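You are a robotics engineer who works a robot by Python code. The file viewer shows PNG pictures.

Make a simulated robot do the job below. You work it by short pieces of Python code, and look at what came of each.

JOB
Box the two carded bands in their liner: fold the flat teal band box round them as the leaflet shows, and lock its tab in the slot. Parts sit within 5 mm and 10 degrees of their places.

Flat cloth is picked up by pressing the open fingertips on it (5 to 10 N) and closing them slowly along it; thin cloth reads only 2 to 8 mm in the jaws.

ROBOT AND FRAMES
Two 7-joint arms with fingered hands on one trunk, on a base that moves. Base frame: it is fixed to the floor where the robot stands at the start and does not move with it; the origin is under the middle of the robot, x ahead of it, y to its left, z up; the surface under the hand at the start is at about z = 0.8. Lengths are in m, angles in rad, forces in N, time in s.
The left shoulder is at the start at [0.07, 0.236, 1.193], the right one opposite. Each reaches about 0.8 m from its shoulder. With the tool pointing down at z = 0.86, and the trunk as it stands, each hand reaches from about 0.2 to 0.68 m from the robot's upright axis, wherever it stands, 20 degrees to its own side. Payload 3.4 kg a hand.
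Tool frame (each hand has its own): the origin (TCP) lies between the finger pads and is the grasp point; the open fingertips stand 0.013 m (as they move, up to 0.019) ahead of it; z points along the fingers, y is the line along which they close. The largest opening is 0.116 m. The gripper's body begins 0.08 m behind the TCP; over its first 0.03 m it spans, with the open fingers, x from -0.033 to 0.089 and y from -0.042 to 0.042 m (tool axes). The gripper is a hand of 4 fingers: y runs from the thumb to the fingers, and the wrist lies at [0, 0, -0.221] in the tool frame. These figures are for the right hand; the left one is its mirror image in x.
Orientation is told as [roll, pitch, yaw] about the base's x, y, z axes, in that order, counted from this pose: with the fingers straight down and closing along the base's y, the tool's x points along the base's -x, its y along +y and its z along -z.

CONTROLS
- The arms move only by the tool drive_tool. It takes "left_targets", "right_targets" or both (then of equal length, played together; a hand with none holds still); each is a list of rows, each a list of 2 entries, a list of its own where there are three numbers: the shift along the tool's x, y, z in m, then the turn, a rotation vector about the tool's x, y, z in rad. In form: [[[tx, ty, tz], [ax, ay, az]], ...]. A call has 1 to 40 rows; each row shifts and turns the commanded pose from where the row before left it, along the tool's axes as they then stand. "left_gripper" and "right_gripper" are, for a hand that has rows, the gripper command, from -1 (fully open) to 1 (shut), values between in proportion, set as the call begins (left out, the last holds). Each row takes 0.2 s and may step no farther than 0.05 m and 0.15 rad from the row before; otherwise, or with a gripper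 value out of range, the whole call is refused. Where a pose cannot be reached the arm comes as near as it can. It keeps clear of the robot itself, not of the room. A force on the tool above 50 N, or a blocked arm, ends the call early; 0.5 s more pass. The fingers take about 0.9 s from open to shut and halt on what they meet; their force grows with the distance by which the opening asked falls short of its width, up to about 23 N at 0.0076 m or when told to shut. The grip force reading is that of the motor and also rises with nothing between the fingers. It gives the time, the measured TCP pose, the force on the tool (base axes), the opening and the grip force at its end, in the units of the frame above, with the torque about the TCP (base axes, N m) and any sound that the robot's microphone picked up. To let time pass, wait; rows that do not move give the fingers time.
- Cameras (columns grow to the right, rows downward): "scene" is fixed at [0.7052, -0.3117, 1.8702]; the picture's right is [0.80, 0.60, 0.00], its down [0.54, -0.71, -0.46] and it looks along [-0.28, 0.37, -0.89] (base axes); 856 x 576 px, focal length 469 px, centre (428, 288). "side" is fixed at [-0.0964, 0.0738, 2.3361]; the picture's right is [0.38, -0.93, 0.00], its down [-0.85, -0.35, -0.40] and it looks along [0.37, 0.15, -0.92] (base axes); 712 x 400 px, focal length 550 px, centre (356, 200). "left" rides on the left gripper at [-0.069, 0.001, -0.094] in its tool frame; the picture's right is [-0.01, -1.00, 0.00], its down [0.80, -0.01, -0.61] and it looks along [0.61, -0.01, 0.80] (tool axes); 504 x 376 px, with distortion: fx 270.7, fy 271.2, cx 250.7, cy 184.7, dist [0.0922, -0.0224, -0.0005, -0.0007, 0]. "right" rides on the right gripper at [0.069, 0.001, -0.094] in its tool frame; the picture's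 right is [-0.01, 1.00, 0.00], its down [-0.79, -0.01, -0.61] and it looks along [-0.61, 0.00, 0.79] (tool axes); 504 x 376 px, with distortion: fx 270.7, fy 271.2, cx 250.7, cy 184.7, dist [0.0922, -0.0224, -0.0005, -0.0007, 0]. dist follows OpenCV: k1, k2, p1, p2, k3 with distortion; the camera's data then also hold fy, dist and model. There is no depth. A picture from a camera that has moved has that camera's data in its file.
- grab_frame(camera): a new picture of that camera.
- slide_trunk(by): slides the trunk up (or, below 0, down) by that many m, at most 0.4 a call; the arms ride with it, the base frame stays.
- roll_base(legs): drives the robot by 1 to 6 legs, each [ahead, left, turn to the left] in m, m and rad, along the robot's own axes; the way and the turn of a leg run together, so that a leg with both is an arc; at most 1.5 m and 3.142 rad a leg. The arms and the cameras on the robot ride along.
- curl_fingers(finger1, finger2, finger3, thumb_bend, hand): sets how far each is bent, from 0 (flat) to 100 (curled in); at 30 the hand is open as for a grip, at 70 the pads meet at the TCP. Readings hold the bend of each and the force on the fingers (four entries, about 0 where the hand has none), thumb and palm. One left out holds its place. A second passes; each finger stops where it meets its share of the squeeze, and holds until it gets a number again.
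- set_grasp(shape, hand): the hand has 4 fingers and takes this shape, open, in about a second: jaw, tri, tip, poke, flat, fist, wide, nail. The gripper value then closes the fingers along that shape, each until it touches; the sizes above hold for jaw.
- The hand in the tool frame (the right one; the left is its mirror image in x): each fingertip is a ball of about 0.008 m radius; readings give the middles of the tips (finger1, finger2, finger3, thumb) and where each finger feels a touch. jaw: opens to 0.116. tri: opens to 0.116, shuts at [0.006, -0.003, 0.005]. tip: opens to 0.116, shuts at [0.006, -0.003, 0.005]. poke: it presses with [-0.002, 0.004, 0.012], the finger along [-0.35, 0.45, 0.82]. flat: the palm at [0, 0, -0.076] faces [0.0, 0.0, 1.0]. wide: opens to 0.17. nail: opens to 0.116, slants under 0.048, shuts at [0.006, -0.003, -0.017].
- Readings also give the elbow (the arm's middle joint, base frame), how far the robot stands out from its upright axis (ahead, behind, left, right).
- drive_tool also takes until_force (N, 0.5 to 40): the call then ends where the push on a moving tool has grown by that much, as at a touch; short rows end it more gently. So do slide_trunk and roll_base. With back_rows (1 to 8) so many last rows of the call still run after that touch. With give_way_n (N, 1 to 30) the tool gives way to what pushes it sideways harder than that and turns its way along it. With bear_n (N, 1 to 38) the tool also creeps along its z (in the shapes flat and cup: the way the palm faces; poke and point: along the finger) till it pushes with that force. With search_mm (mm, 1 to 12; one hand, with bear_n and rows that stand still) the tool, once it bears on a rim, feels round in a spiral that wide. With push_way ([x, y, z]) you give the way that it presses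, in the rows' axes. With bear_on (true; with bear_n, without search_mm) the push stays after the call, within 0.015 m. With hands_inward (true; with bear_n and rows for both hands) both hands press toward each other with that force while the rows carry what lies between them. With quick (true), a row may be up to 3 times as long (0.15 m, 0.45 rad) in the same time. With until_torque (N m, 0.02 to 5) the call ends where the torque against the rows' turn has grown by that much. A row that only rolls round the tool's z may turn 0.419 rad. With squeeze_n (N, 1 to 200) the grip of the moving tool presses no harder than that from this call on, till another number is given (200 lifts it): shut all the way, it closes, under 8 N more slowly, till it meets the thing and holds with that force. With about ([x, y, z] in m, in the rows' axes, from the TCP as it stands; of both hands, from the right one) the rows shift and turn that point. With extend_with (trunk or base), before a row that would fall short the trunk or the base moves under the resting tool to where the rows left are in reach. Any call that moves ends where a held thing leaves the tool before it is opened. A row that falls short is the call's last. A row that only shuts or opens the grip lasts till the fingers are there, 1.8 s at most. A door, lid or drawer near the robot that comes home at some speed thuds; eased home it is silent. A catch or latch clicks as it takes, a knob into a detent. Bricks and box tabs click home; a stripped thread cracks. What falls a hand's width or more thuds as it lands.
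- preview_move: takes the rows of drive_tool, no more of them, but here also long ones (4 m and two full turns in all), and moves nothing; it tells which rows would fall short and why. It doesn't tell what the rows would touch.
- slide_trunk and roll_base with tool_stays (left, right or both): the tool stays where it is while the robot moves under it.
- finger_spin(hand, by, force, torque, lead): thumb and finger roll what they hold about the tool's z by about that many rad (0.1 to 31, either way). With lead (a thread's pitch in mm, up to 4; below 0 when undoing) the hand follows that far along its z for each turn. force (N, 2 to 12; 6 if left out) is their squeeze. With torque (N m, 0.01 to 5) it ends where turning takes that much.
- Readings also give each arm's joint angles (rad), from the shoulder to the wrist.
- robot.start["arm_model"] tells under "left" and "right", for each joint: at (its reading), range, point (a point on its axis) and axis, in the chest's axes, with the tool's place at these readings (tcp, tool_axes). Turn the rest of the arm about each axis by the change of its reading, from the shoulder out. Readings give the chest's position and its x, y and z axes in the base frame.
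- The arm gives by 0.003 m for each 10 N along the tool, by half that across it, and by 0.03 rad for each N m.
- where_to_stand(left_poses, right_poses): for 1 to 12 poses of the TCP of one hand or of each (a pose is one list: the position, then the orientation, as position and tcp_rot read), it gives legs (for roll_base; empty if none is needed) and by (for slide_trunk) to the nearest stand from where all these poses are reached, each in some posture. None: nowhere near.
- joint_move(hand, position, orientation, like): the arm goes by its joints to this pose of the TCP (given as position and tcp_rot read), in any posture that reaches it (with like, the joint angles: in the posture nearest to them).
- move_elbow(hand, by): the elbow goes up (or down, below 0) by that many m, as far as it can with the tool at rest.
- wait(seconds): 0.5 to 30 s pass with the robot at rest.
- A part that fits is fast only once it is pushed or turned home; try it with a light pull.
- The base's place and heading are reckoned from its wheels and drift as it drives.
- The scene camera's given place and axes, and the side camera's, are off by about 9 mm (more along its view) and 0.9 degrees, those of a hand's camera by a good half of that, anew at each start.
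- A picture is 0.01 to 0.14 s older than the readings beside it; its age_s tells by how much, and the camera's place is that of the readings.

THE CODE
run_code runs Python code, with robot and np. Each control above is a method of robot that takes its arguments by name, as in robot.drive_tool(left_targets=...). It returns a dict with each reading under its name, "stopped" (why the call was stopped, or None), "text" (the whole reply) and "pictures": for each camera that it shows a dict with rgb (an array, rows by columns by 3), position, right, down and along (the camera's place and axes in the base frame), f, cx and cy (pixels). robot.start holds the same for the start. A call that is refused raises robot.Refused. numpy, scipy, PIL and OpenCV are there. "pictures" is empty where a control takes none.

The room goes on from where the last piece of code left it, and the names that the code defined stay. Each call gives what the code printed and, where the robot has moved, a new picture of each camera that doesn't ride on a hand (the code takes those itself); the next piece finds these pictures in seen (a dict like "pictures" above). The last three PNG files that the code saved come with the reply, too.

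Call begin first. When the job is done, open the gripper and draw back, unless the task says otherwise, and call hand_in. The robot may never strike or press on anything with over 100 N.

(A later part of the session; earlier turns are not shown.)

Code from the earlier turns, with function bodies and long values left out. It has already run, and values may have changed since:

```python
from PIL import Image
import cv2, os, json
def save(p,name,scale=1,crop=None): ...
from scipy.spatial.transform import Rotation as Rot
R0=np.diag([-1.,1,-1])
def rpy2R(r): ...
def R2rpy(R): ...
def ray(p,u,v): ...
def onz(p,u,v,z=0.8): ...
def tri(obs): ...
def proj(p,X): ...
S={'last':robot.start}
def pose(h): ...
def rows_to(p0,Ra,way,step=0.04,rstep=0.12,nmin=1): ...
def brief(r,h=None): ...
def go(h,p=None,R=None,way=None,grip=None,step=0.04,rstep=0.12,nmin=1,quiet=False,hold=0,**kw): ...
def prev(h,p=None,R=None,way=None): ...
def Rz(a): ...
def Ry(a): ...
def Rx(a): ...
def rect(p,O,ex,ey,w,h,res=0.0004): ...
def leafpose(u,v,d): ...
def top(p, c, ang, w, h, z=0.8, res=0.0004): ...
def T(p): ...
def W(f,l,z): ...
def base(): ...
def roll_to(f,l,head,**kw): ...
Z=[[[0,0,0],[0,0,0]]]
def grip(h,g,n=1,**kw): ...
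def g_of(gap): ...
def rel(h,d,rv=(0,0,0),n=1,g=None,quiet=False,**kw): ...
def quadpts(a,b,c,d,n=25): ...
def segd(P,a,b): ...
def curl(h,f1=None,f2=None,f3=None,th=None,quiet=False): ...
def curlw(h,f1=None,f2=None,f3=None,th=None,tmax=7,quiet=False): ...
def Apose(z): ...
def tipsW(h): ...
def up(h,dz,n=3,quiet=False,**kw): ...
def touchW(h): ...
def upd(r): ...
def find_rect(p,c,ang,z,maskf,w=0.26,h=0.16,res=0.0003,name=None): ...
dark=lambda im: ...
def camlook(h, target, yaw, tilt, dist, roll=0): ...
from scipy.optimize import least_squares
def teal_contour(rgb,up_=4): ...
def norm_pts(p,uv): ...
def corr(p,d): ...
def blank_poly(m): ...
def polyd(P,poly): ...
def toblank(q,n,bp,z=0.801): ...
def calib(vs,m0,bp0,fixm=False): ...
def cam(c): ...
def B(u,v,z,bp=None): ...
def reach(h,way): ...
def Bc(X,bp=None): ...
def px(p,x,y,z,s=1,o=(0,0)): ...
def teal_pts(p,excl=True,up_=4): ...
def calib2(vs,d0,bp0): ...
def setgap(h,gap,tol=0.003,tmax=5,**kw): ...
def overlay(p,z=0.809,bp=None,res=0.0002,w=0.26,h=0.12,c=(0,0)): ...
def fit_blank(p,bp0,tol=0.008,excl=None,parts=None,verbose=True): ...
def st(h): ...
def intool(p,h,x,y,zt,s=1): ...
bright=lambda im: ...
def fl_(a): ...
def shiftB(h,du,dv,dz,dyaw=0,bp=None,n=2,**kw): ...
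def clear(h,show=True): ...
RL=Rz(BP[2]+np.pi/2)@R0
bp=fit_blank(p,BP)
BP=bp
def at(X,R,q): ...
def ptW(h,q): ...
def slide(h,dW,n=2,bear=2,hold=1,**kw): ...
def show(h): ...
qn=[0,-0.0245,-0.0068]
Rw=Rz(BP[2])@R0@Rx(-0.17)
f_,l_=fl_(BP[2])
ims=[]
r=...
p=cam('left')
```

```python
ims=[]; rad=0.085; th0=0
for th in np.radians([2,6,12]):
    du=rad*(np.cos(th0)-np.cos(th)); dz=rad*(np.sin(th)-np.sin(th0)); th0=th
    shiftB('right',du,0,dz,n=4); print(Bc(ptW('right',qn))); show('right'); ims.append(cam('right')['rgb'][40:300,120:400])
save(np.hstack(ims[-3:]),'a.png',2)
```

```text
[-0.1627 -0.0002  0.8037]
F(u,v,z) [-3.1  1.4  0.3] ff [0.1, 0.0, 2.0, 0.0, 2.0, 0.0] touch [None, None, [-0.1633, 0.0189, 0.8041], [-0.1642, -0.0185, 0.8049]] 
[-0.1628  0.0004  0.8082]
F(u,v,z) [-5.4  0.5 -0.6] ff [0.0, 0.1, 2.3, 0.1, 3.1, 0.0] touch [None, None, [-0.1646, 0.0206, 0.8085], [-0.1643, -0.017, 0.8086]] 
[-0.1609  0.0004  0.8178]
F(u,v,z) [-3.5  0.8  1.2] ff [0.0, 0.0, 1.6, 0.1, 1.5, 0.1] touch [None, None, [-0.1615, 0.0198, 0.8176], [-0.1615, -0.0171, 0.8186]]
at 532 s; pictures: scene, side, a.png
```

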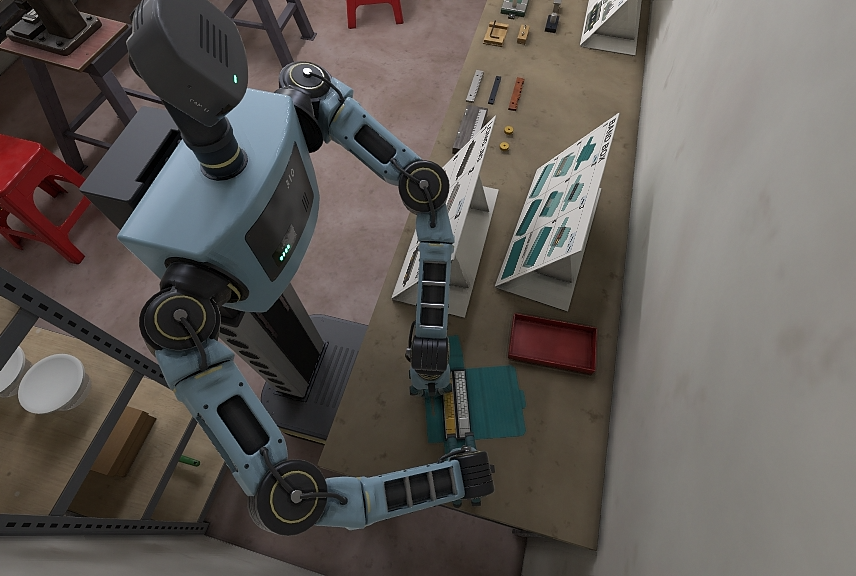

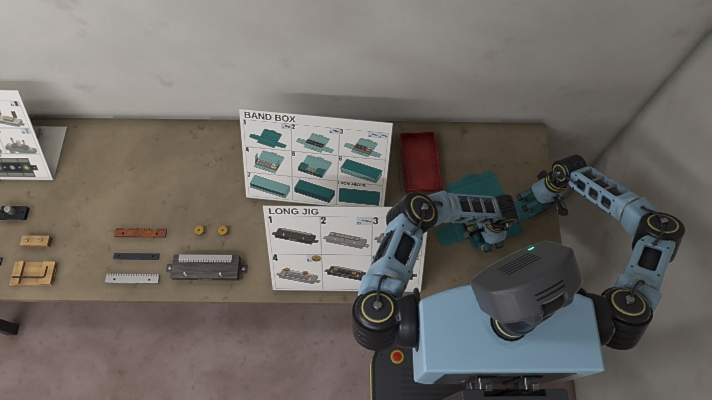

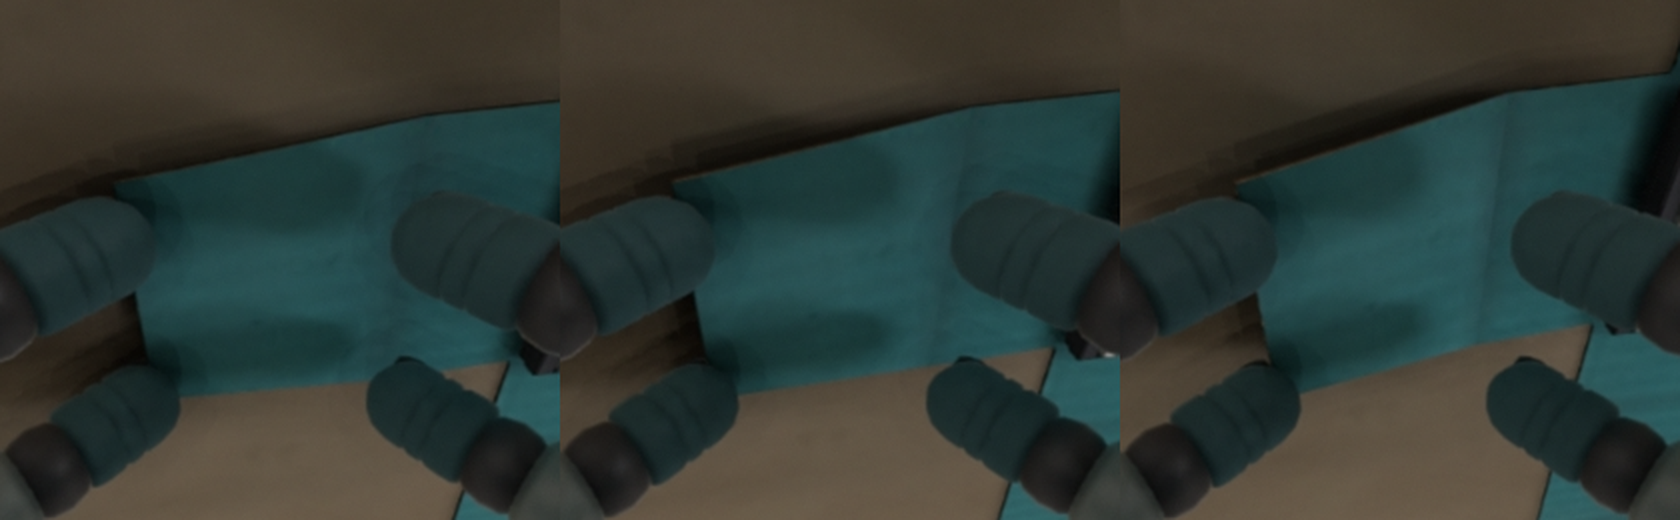

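```python
ims=[]; rad=0.0515; th0=np.radians(19)
for th in np.radians([29,39,50]):
    du=rad*(np.cos(th0)-np.cos(th)); dz=rad*(np.sin(th)-np.sin(th0)); th0=th
    shiftB('right',du-0.0003,0,dz-0.0003,n=4); print(Bc(ptW('right',qn))); show('right'); ims.append(cam('right')['rgb'][20:300,120:400])
shiftB('right',-0.03,0,0.0,n=6); show('right'); ims.append(cam('right')['rgb'][20:300,120:400])
save(np.vstack([np.hstack(ims[:2]),np.hstack(ims[2:])]),'a.png',2)
p=cam('right'); pfl=p; save(p,'b.png',2.5)
```

```text
[-0.1588  0.0001  0.8252]
F(u,v,z) [-2.3  0.2 -0.3] ff [0.0, 0.0, 0.9, 0.0, 0.9, 0.0] touch [None, None, [-0.1603, 0.019, 0.8253], [-0.1597, -0.0183, 0.8237]] 
[-0.1517  0.0006  0.832 ]
F(u,v,z) [-2.   0.1  1.8] ff [0.0, 0.0, 2.3, 0.1, 0.0, 0.1] touch [None, None, [-0.1529, 0.0178, 0.8311], None] 
[-0.146   0.0007  0.8399]
F(u,v,z) [ 0.1 -0.2  0. ] ff [0.1, 0.0, 0.1, 0.1, 0.0, 0.1] touch None 
F(u,v,z) [0.9 0.1 0.6] ff [0.0, 0.0, 0.0, 0.0, 0.1, 0.0] touch None
at 538 s; pictures: scene, side, a.png, b.png
```

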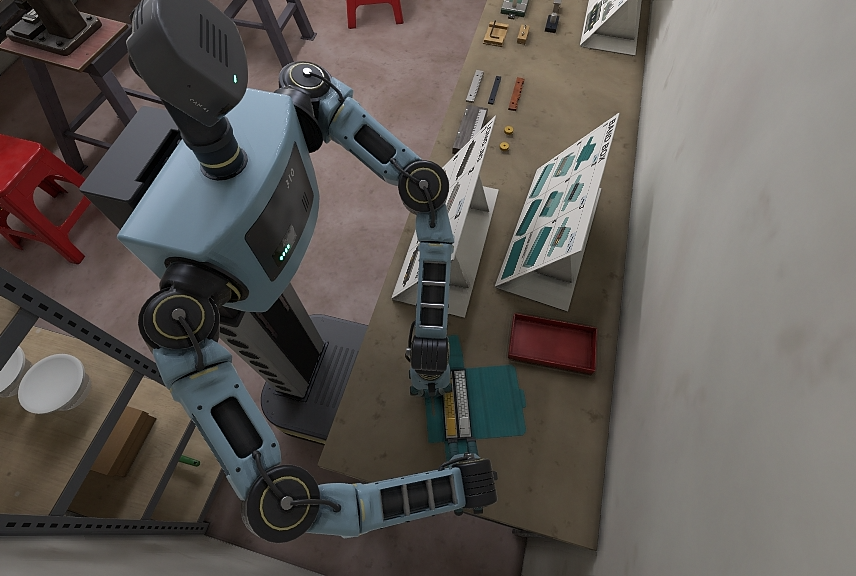

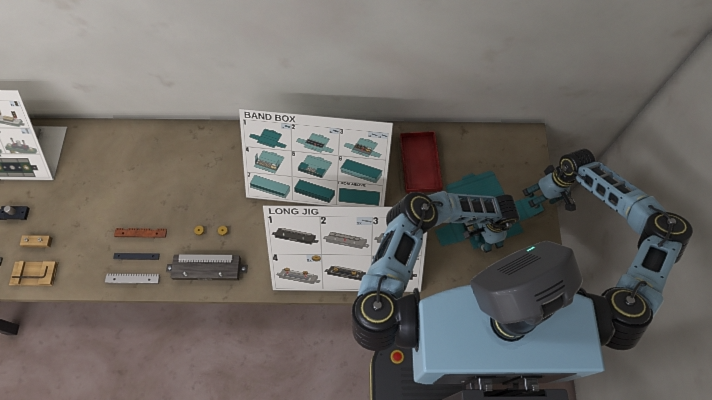

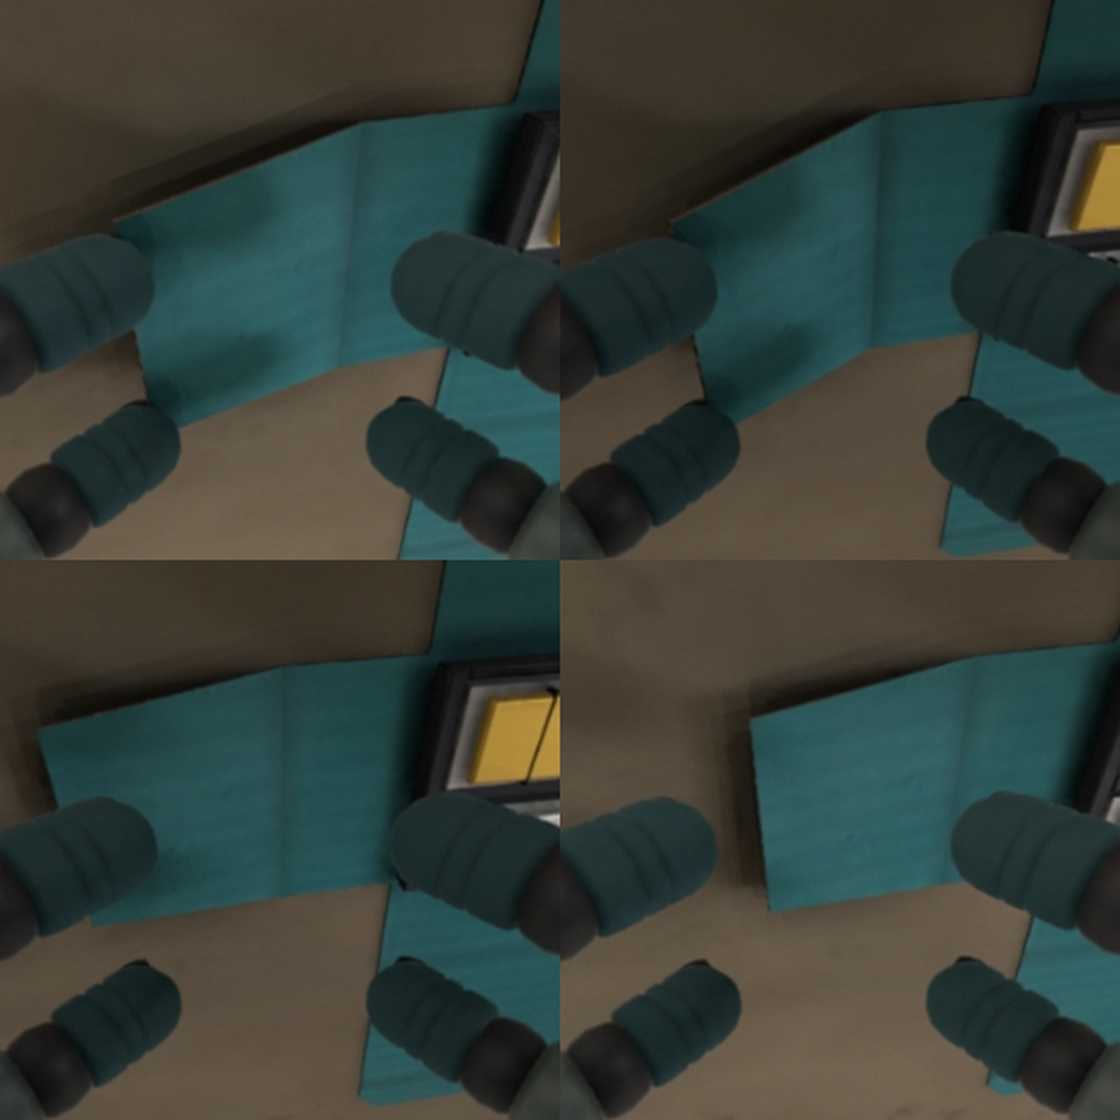

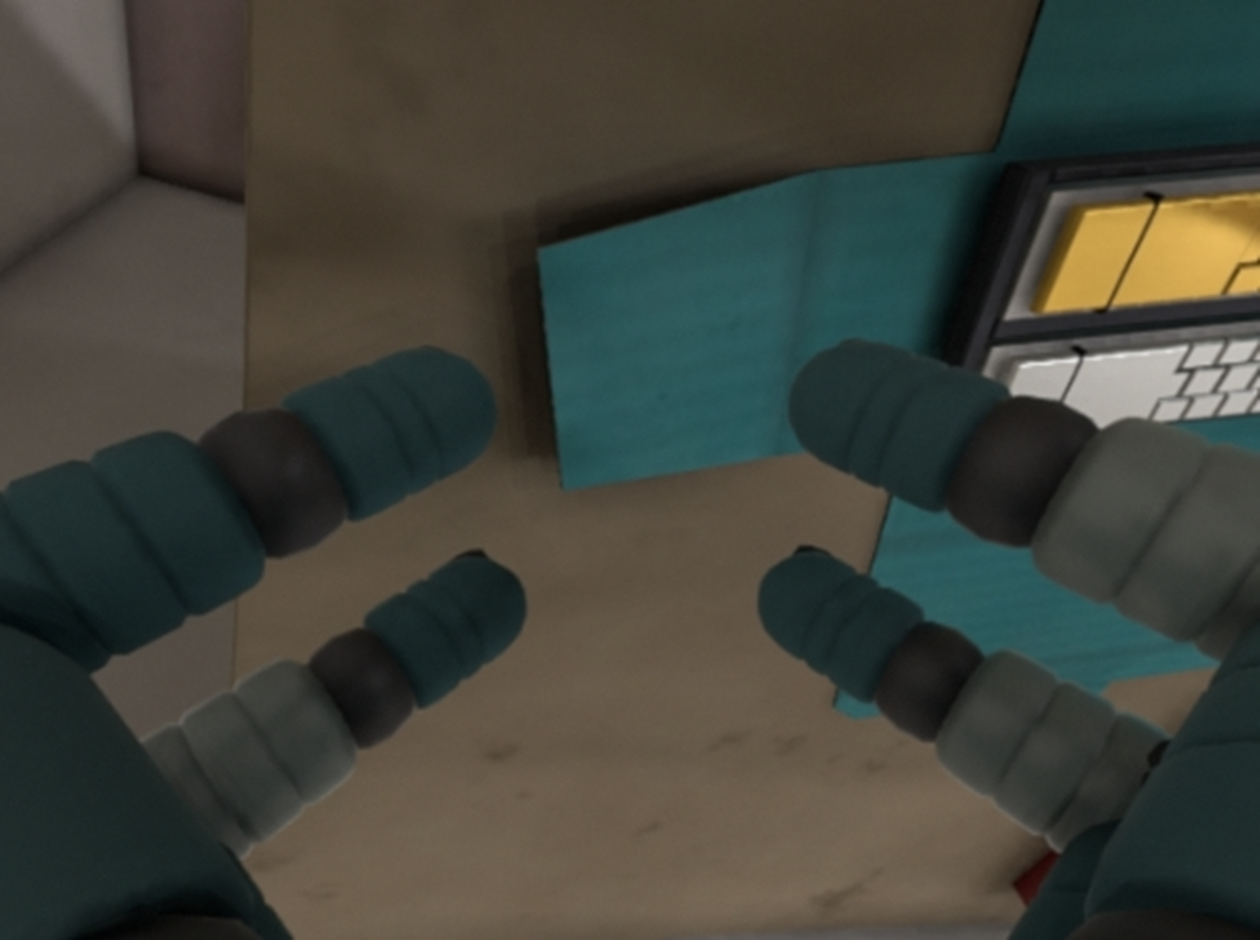

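```python
DIM=dict(a=0.0815,b=0.0324,be=0.0314,b2=0.0254,e1=0.0333,e2=0.052,hf=0.0344,hb=0.0351,lid=0.0675,lip=0.0174,tab=0.010,tw=0.0222)
ANG=dict(wR=0,fR=0,wL=0,fL=0,F=0,K=0,D=0,P=0,T=0)   # degrees: walls, flaps, Front, bacK, liD, liP, Tab
def verts(an):
    d=DIM; V={}; z0=0.8008; rd=np.radians
    for s,n in ((-1,'R'),(1,'L')):
        t1=rd(an['w'+n]); t2=t1+rd(an['f'+n])
        u1=d['a']+d['e1']*np.cos(t1); z1=z0+d['e1']*np.sin(t1); u2=u1+d['e2']*np.cos(t2); z2=z1+d['e2']*np.sin(t2)
        for sv,m in ((-1,'f'),(1,'b')):
            V['c'+n+m]=(s*d['a'],sv*d['be'],z0); V['w'+n+m]=(s*u1,sv*d['be'],z1); V['t'+n+m]=(s*u2,sv*d['b2'],z2)
        t=rd(an['F']); V['F'+n]=(s*d['a'],-d['b']-d['hf']*np.cos(t),z0+d['hf']*np.sin(t))
        for k,x in (('s0',0.0151),('s1',0.0199)): V[k+n]=(s*0.0235,-d['b']-x*np.cos(t),z0+x*np.sin(t))
        v,z,t=d['b'],z0,0
        for key,ln in (('K',d['hb']),('D',d['lid']),('P',d['lip']),('T',d['tab'])):
            t+=rd(an[key])
            if key=='P': V['ch'+n]=(s*d['a'],v+(ln-0.009)*np.cos(t),z+(ln-0.009)*np.sin(t))
            if key=='T': V['tb'+n]=(s*d['tw'],v,z)
            v+=ln*np.cos(t); z+=ln*np.sin(t)
            V[key+n]=(s*{'K':d['a'],'D':d['a'],'P':d['a']-0.009,'T':d['tw']-0.002}[key],v,z)
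    return {k:np.array(v) for k,v in V.items()}
EDGES=[('cRf','cRb'),('cLf','cLb'),('cRf','cLf'),('cRb','cLb'),('FR','FL'),('KR','KL'),('DR','DL'),('PR','PL'),('TR','TL'),('s0R','s0L'),('s1R','s1L')]
for n in 'RL':
    EDGES+=[('w'+n+'f','w'+n+'b'),('t'+n+'f','t'+n+'b'),('c'+n+'f','F'+n),('c'+n+'b','K'+n),('K'+n,'D'+n),('D'+n,'ch'+n),('ch'+n,'P'+n),('tb'+n,'T'+n),('s0'+n,'s1'+n)]
    for m in 'fb': EDGES+=[('c'+n+m,'w'+n+m),('w'+n+m,'t'+n+m)]
def draw(p,bp=None,an=None,s=2.5,crop=None,flip=False):
    bp=BP if bp is None else bp; V=verts(ANG if an is None else an)
    im=np.array(Image.fromarray(p['rgb']).resize((int(p['rgb'].shape[1]*s),int(p['rgb'].shape[0]*s)),Image.LANCZOS))
    for a,b in EDGES:
        X=np.array([B(*(V[a]*(1-t)+V[b]*t),bp) for t in np.linspace(0,1,9)]); c=X-p['position']; zc=c@p['along']
        ok=(zc>0.01)&(np.hypot(c@p['right'],c@p['down'])/np.maximum(zc,1e-3)<1.35)
        if ok.sum()<2: continue
        q=((proj(p,X[ok])+0.5)*s-0.5); cv2.polylines(im,[(q*16).astype('i4')],False,(255,255,0),1,cv2.LINE_AA,4)
    if crop: im=im[crop[1]:crop[3],crop[0]:crop[2]]
    return im
def fitm(obs,keys,pose_=True,s=2.5,apply=True):
    global BP
    def un(x):
        an=dict(ANG); an.update(dict(zip(keys,x[3:]))); return (BP+x[:3]*[1e-3,1e-3,1e-2] if pose_ else BP),an
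    def res(x):
        bp,an=un(x); V=verts(an); out=[x[:3]*0.02]
        for p,pts in obs:
            for k,(a,b) in pts.items(): out.append(proj(p,B(*V[k],bp))[0]-((np.array([a,b])+0.5)/s-0.5))
        return np.concatenate(out)
    r=least_squares(res,np.concatenate([np.zeros(3),[ANG[k] for k in keys]])); bp,an=un(r.x)
    print('pose',bp,'shift',Bc(np.array([bp[0],bp[1],0]))[:2],round(bp[2]-BP[2],4),{k:round(an[k],1) for k in keys},'res px',np.abs(r.fun[3:]).max().round(2))
    if apply: BP=bp; ANG.update(an)
fitm([(pfl,dict(tRf=(539,249),tRb=(562,490),wRf=(818,171),cRf=(993,152),chR=(835,706)))],['wR','fR'])
save(draw(pfl),'a.png')
```

```text
pose [ 0.6047 -0.0827  0.717 ] shift [ 0.0035 -0.0009] 0.0097 {'wR': np.float64(0.6), 'fR': np.float64(10.8)} res px 1.14
at 538 s; pictures: a.png
```

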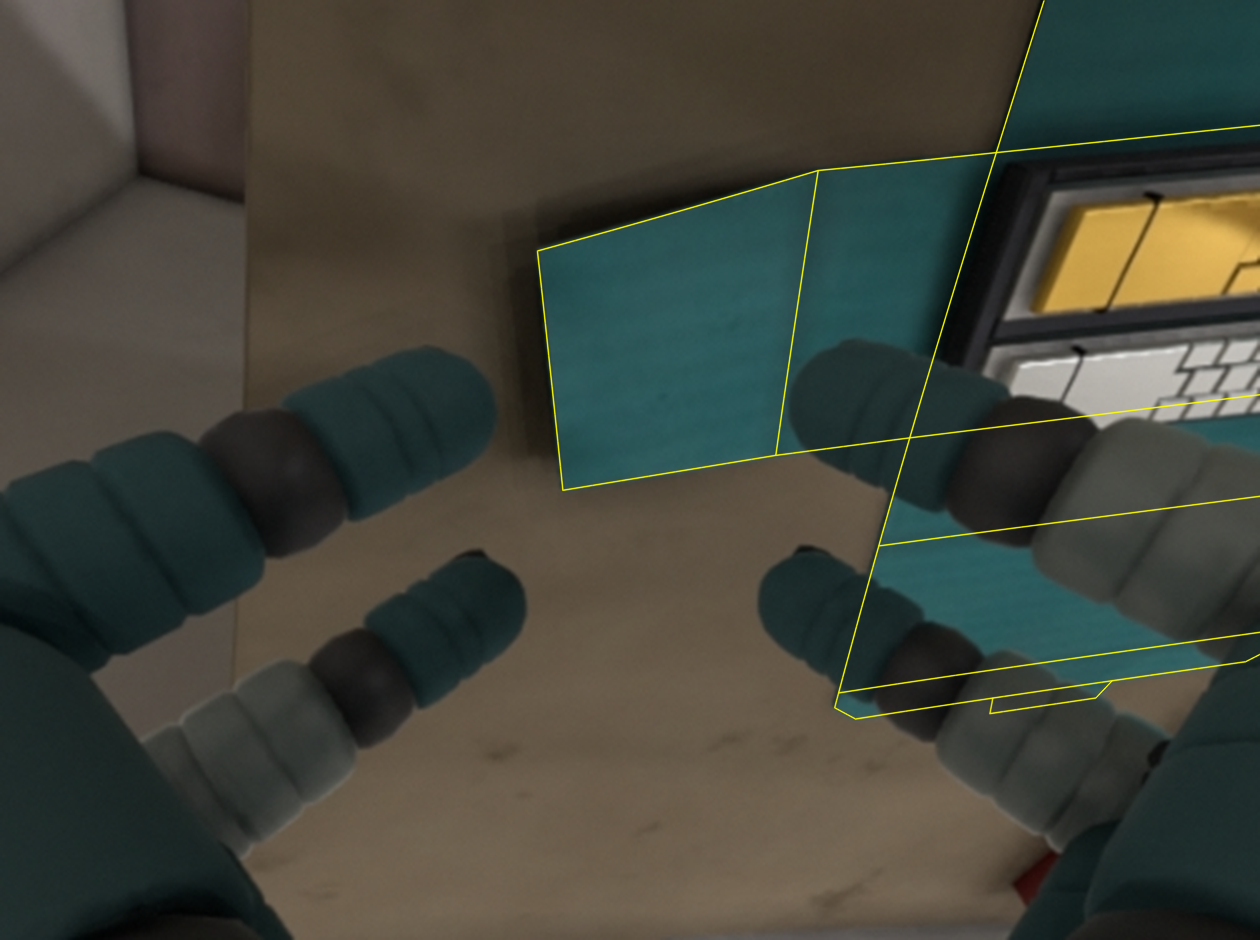

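```python
go('right',B(-0.19,0,0.89),Rz(BP[2])@R0,quiet=True)
SH={}; ims=[]
for shp in ['poke','tip','fist','flat']:
    upd(robot.set_grasp(shape=shp,hand='right')); r=upd(robot.wait(seconds=1.5))
    SH[shp]=np.array(r['right_fingertips']); print(shp,r['right_fingertips'],r['right_bend'])
    if shp in('tip',):
        r=setgap('right',0.02); print('  at 0.02',r['right_fingertips'])
    ims.append(robot.grab_frame(camera='scene')['pictures']['scene']['rgb'][420:570,410:560]); ims.append(cv2.resize(cam('right')['rgb'],(200,150)))
save(np.vstack([np.hstack(ims[:4]),np.hstack(ims[4:])]),'a.png',2.2); show('left')
```

```text
poke [[0.0192, 0.0115, -0.0202], [-0.0186, 0.0136, -0.0215], [-0.0192, -0.013, -0.021], [0.001, 0.0009, 0.0067]] [73.0, 73.0, 73.0, 29.0]
tip [[0.0189, 0.0661, 0.0048], [-0.0195, 0.0659, 0.0048], [-0.0187, -0.0661, 0.0051], [0.0185, -0.0657, 0.0036]] [30.0, 30.0, 30.0, 30.0]
  at 0.02 [[0.0188, 0.0183, 0.0041], [-0.0183, 0.0179, 0.0038], [-0.019, -0.0176, 0.0053], [0.019, -0.0177, 0.004]]
fist [[0.0192, -0.0284, -0.0179], [-0.0189, 0.0039, -0.0018], [-0.0183, -0.0048, -0.0006], [0.0187, -0.037, 0.0117]] [92.0, 73.0, 73.0, 31.0]
flat [[0.0184, 0.0295, 0.0154], [-0.019, 0.0104, 0.0133], [-0.0186, -0.0106, 0.0131], [0.0189, 0.0184, 0.0028]] [52.0, 64.0, 64.0, 0.0]
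F(u,v,z) [-1.1 -1.3  6.5] ff [3.5, 2.1, 0.0, 0.0, 0.9, 0.0] touch [[0.0633, -0.0606, 0.8004], [0.0261, -0.0605, 0.8007], None, [0.0628, -0.0406, 0.7999]]
at 554 s; pictures: scene, side, a.png
```

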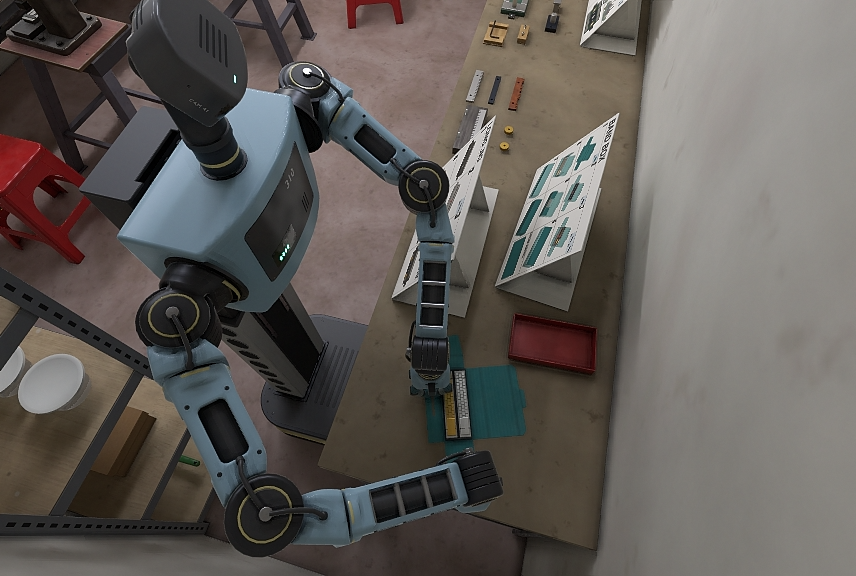

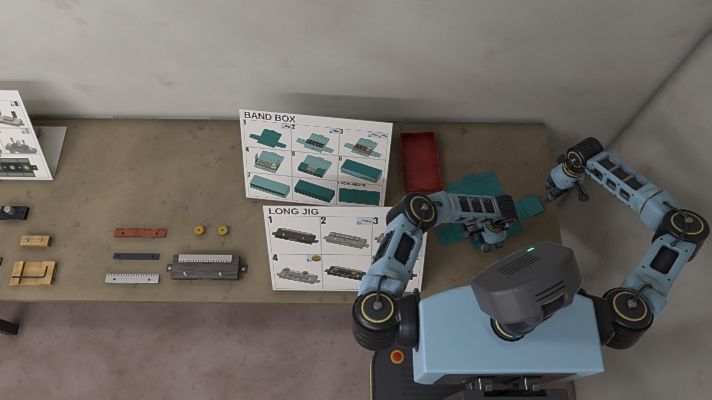

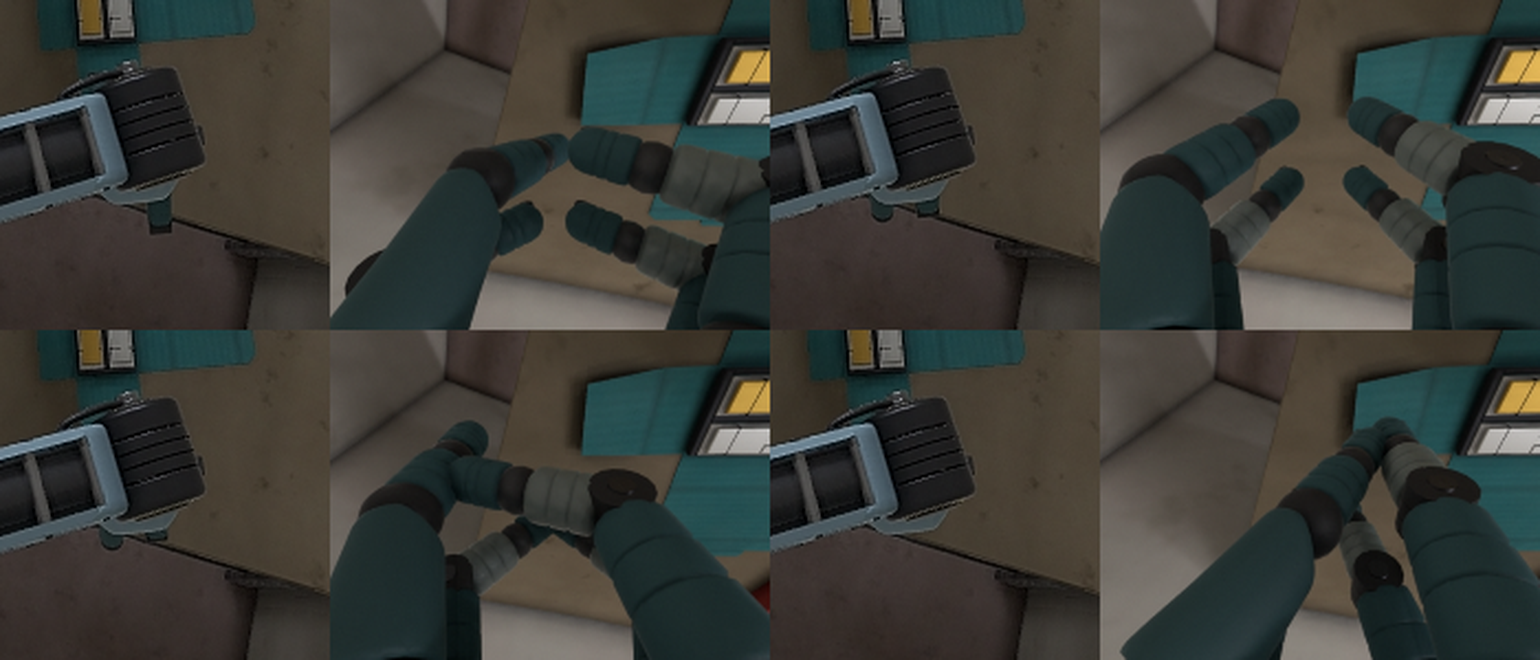

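```python
upd(robot.set_grasp(shape='nail',hand='right')); setgap('right',0.04); r=grip('right',g_of(0.04),n=3); print(r['right_fingertips'])
qb=[0,-0.0262,-0.0162]   # middle between the two outer ball centres
Rw=Rz(BP[2])@R0@Rx(-0.3)
go('right',at(B(-0.180,0,0.83),Rw,qb),Rw,step=0.02,quiet=True)
go('right',at(B(-0.180,0,0.815),Rw,qb),Rw,step=0.01,quiet=True)
r=up('right',-0.010,n=8,until_force=1.5,quiet=True); print(Bc(ptW('right',qb))); show('right')
up('right',0.0005,n=1,quiet=True); ims=[]
for i in range(7):
    r=shiftB('right',0.002,0,0,n=2); print(Bc(ptW('right',qb))); show('right'); ims.append(cam('right')['rgb'][60:300,120:400])
    if max(r['right_finger forces'])>2: break
save(np.hstack(ims[-3:]),'a.png',2)
```

```text
[[0.0188, 0.027, -0.0162], [-0.0186, 0.0258, -0.0167], [-0.0187, -0.0257, -0.0153], [0.0187, -0.0263, -0.0163]]
R t 563.2 p [0.7036, -0.1966, 0.8013] rpy [0.297, 0.003, 0.723] F [-0.7, 0.4, 2.6] gap 0.0394 gf 0.1 ff [0.0, 0.0, 0.8, 0.0, 1.2, 0.1]
  STOPPED: stopped in row 8 (right hand): the force on the tool changed by as much as was asked; the commanded pose now lies on the row's line, as far along as the tool got
[-0.1807 -0.      0.8091]
F(u,v,z) [ 0.8 -0.3  2.6] ff [0.0, 0.0, 0.8, 0.0, 1.2, 0.1] touch [None, None, [-0.1756, 0.0201, 0.7999], [-0.1768, -0.0221, 0.8]] stopped in row 8 (right hand): the force on the tool changed by as much as was asked; the commanded pose now lies on the row's line, as far along as the tool got
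[-0.1783  0.0007  0.8093]
F(u,v,z) [0.2 0.6 2.6] ff [0.0, 0.0, 0.7, 0.0, 0.9, 0.0] touch [None, None, [-0.1742, 0.0209, 0.7994], [-0.1747, -0.0219, 0.7999]] 
[-0.1768  0.0002  0.8088]
F(u,v,z) [ 0.8 -0.4  0.6] ff [0.1, 0.0, 0.5, 0.0, 0.0, 0.0] touch [None, None, [-0.1723, 0.0203, 0.7995], None] 
[-0.1738  0.      0.8096]
F(u,v,z) [-1.2 -0.6 -0.7] ff [0.0, 0.0, 0.2, 0.1, 0.0, 0.0] touch None 
[-0.1723  0.0016  0.8086]
F(u,v,z) [-1.6  0.   2.4] ff [0.0, 0.0, 1.7, 0.0, 1.3, 0.1] touch [None, None, [-0.1663, 0.0199, 0.803], [-0.1679, -0.0203, 0.8016]] 
[-0.1685  0.0006  0.81  ]
F(u,v,z) [ 0.6 -0.7 -0.7] ff [0.0, 0.0, 0.1, 0.1, 0.0, 0.1] touch None 
[-0.1675  0.0008  0.8087]
F(u,v,z) [-0.3  0.3  0.8] ff [0.1, 0.0, 0.5, 0.0, 0.1, 0.0] touch [None, None, [-0.1633, 0.0214, 0.8002], None] 
[-0.1657  0.0004  0.8089]
F(u,v,z) [-1.1  0.1  0.8] ff [0.1, 0.0, 0.6, 0.0, 0.1, 0.0] touch [None, None, [-0.1617, 0.02, 0.7999], None]
at 571 s; pictures: scene, side, a.png
```

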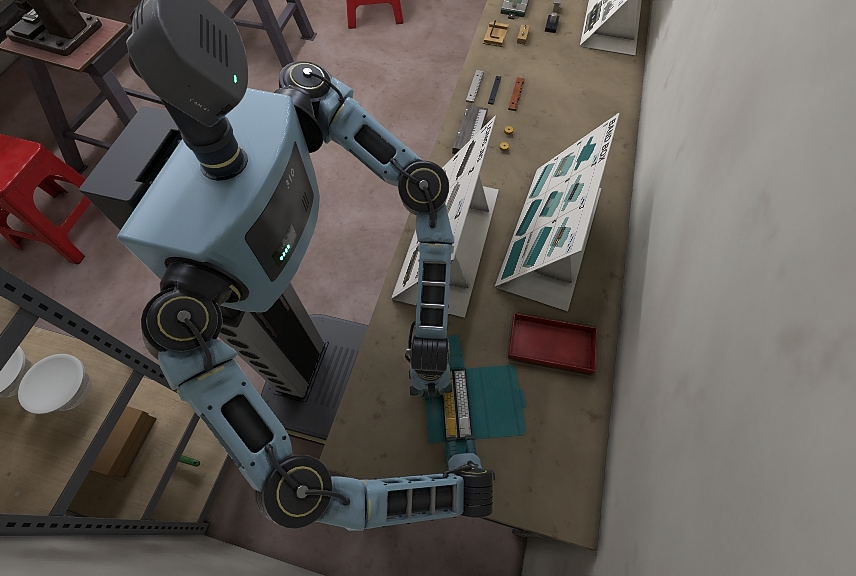

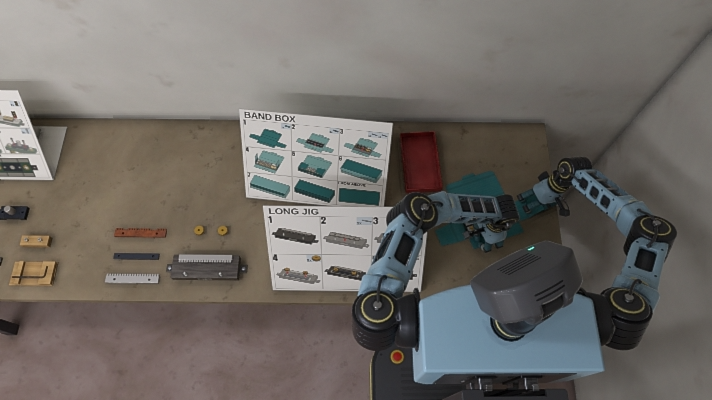

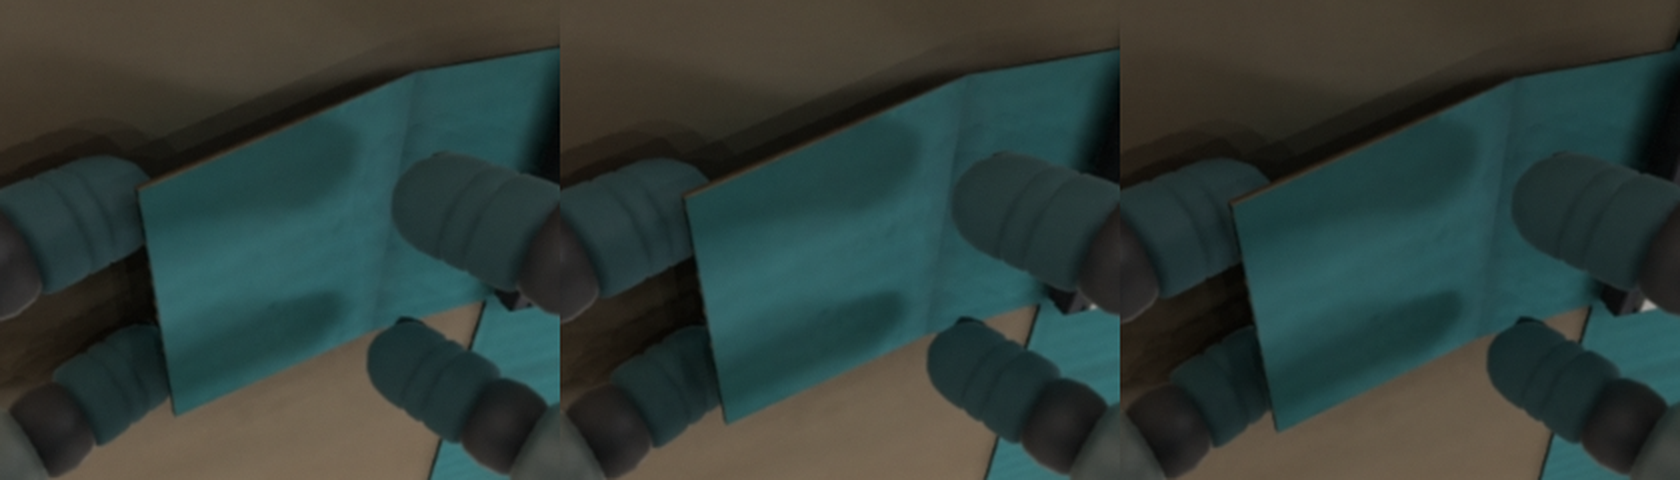

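```python
def arc(side,rad,a0,a1,R,q,v=0,da=6,Rend=None):
    n=int(np.ceil(abs(a1-a0)/da)); way=[]
    for i in range(1,n+1):
        t=i/n; a=np.radians(a0+(a1-a0)*t); Ri=R if Rend is None else R@Rot.from_rotvec(t*Rot.from_matrix(R.T@Rend).as_rotvec()).as_matrix()
        way.append((at(B(side*(DIM['a']+rad*np.cos(a)),v,0.8006+rad*np.sin(a)),Ri,q),Ri))
    return way
shiftB('right',0.010,0,0.002,n=4); show('right')
r=go('right',way=arc(-1,0.074,9,70,Rw,qb),step=0.01,hold=1,quiet=True); show('right'); clear('right'); print(Bc(ptW('right',qb)))
p=cam('right'); save(p,'a.png',2.5); pw=p
```

```text
F(u,v,z) [-0.8  0.4 -0.7] ff [0.0, 0.1, 0.1, 0.0, 0.2, 0.0] touch None 
F(u,v,z) [-0.2  0.2  0.1] ff [0.0, 0.1, 0.1, 0.0, 0.2, 0.1] touch None 
right clear {'jig': (0.286, 'f1'), 'bb': (0.369, 'f1'), 'wallR': (0.105, 'elbow'), 'wallB': (0.232, 'wrist')} elbow [ 0.335 -0.587  1.187] tcp [ 0.556 -0.374  0.861]
[-0.107   0.0003  0.8688]
at 576 s; pictures: scene, side, a.png
```

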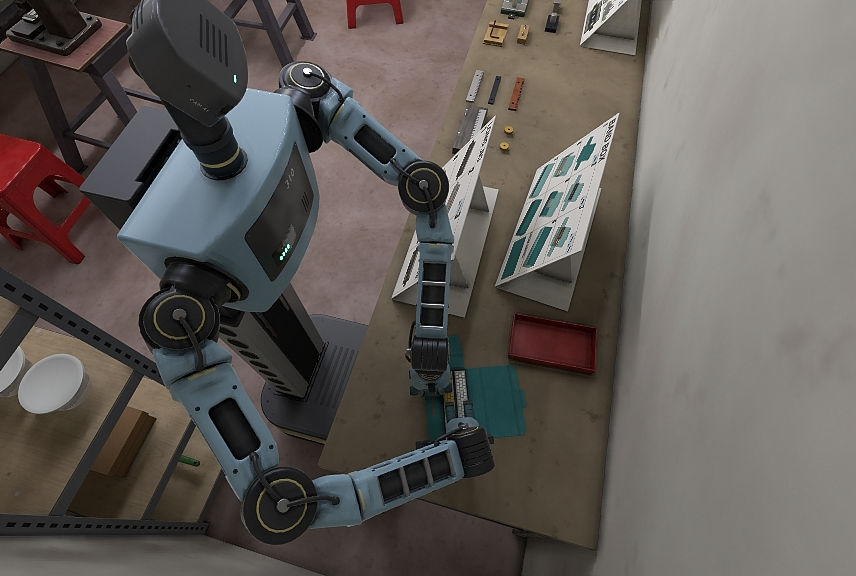

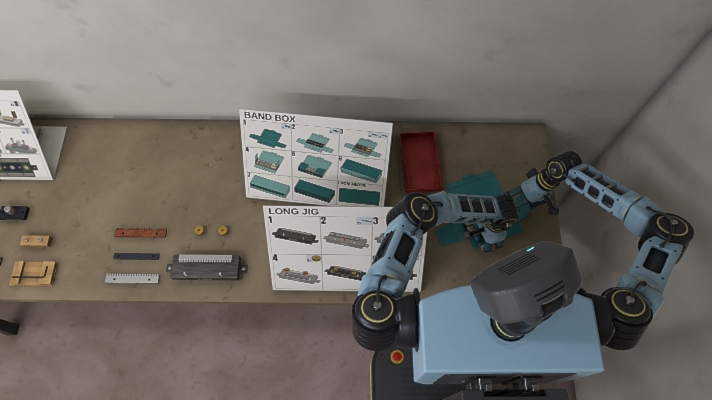

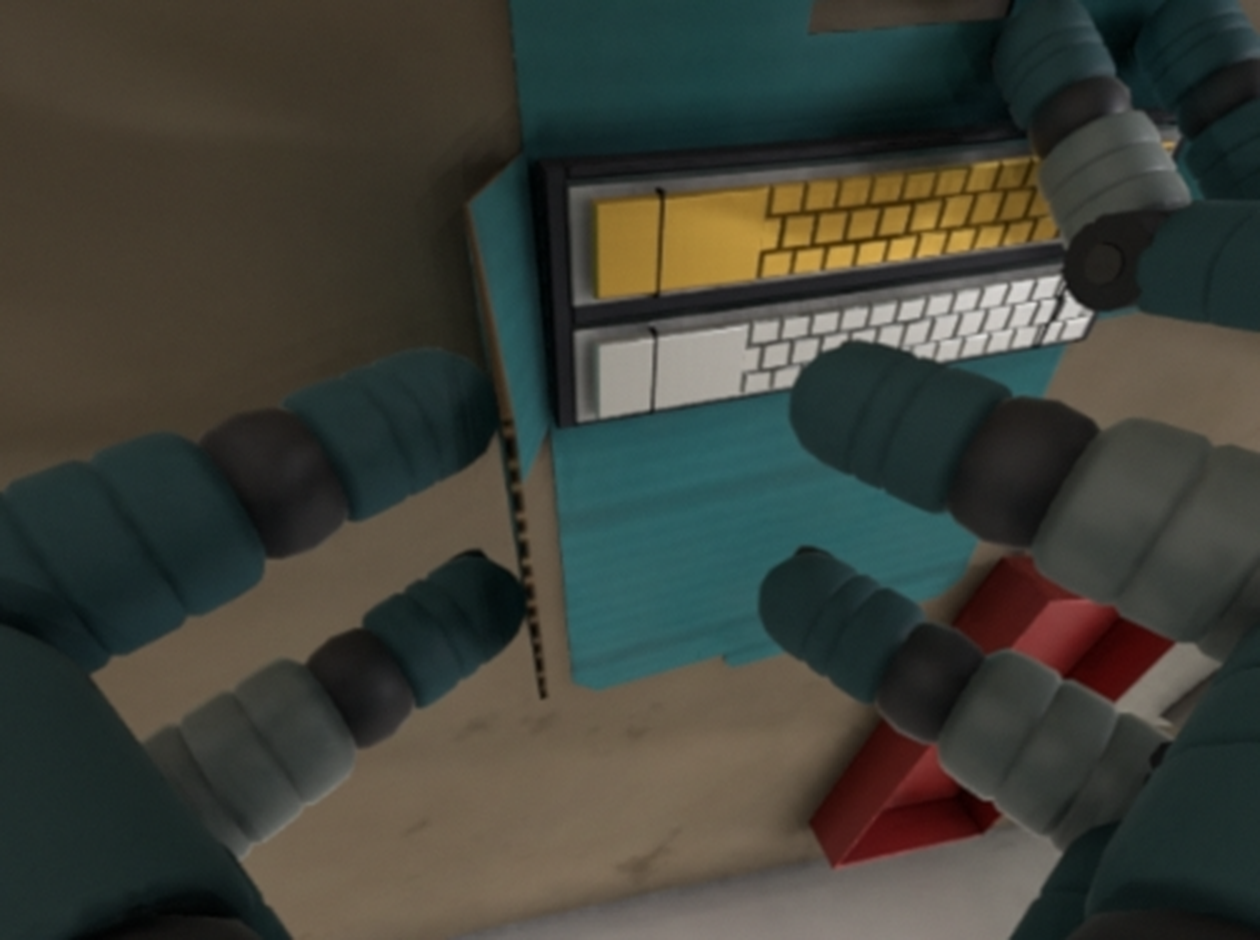

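```python
fitm([(pw,dict(cRf=(523,152),wRf=(468,205),tRf=(507,420),tRb=(543,697),wRb=(523,482),chR=(574,682)))],['wR','fR'])
Rw2=Rz(BP[2])@R0@Rx(-0.55)
r=go('right',way=arc(-1,0.074,70,110,Rw,qb,Rend=Rw2),step=0.01,hold=1,quiet=True); show('right'); clear('right'); print(Bc(ptW('right',qb)), [l for l in r['text'].split('\n') if 'short' in l])
pw=cam('right'); save(pw,'a.png',2.5)
r=go('right',way=arc(-1,0.074,110,60,Rw2,qb,Rend=Rw),step=0.01,hold=1,quiet=True); show('right')
pw2=cam('right'); save(pw2,'b.png',2.5)
```

```text
pose [ 0.6038 -0.0812  0.7208] shift [0.0018 0.0003] 0.0038 {'wR': np.float64(63.9), 'fR': np.float64(21.1)} res px 8.67
F(u,v,z) [-0.3  0.2 -0.7] ff [0.0, 0.0, 0.3, 0.1, 0.0, 0.1] touch [None, None, [-0.0521, 0.0191, 0.8614], None] 
right clear {'jig': (0.247, 'f1'), 'bb': (0.327, 'f1'), 'wallR': (0.113, 'elbow'), 'wallB': (0.232, 'wrist')} elbow [ 0.331 -0.579  1.17 ] tcp [ 0.54  -0.325  0.87 ]
[-0.0578  0.0009  0.8705] []
F(u,v,z) [ 0.8 -0.5  0.1] ff [0.1, 0.1, 0.0, 0.0, 0.1, 0.1] touch None
at 581 s; pictures: scene, side, a.png, b.png
```

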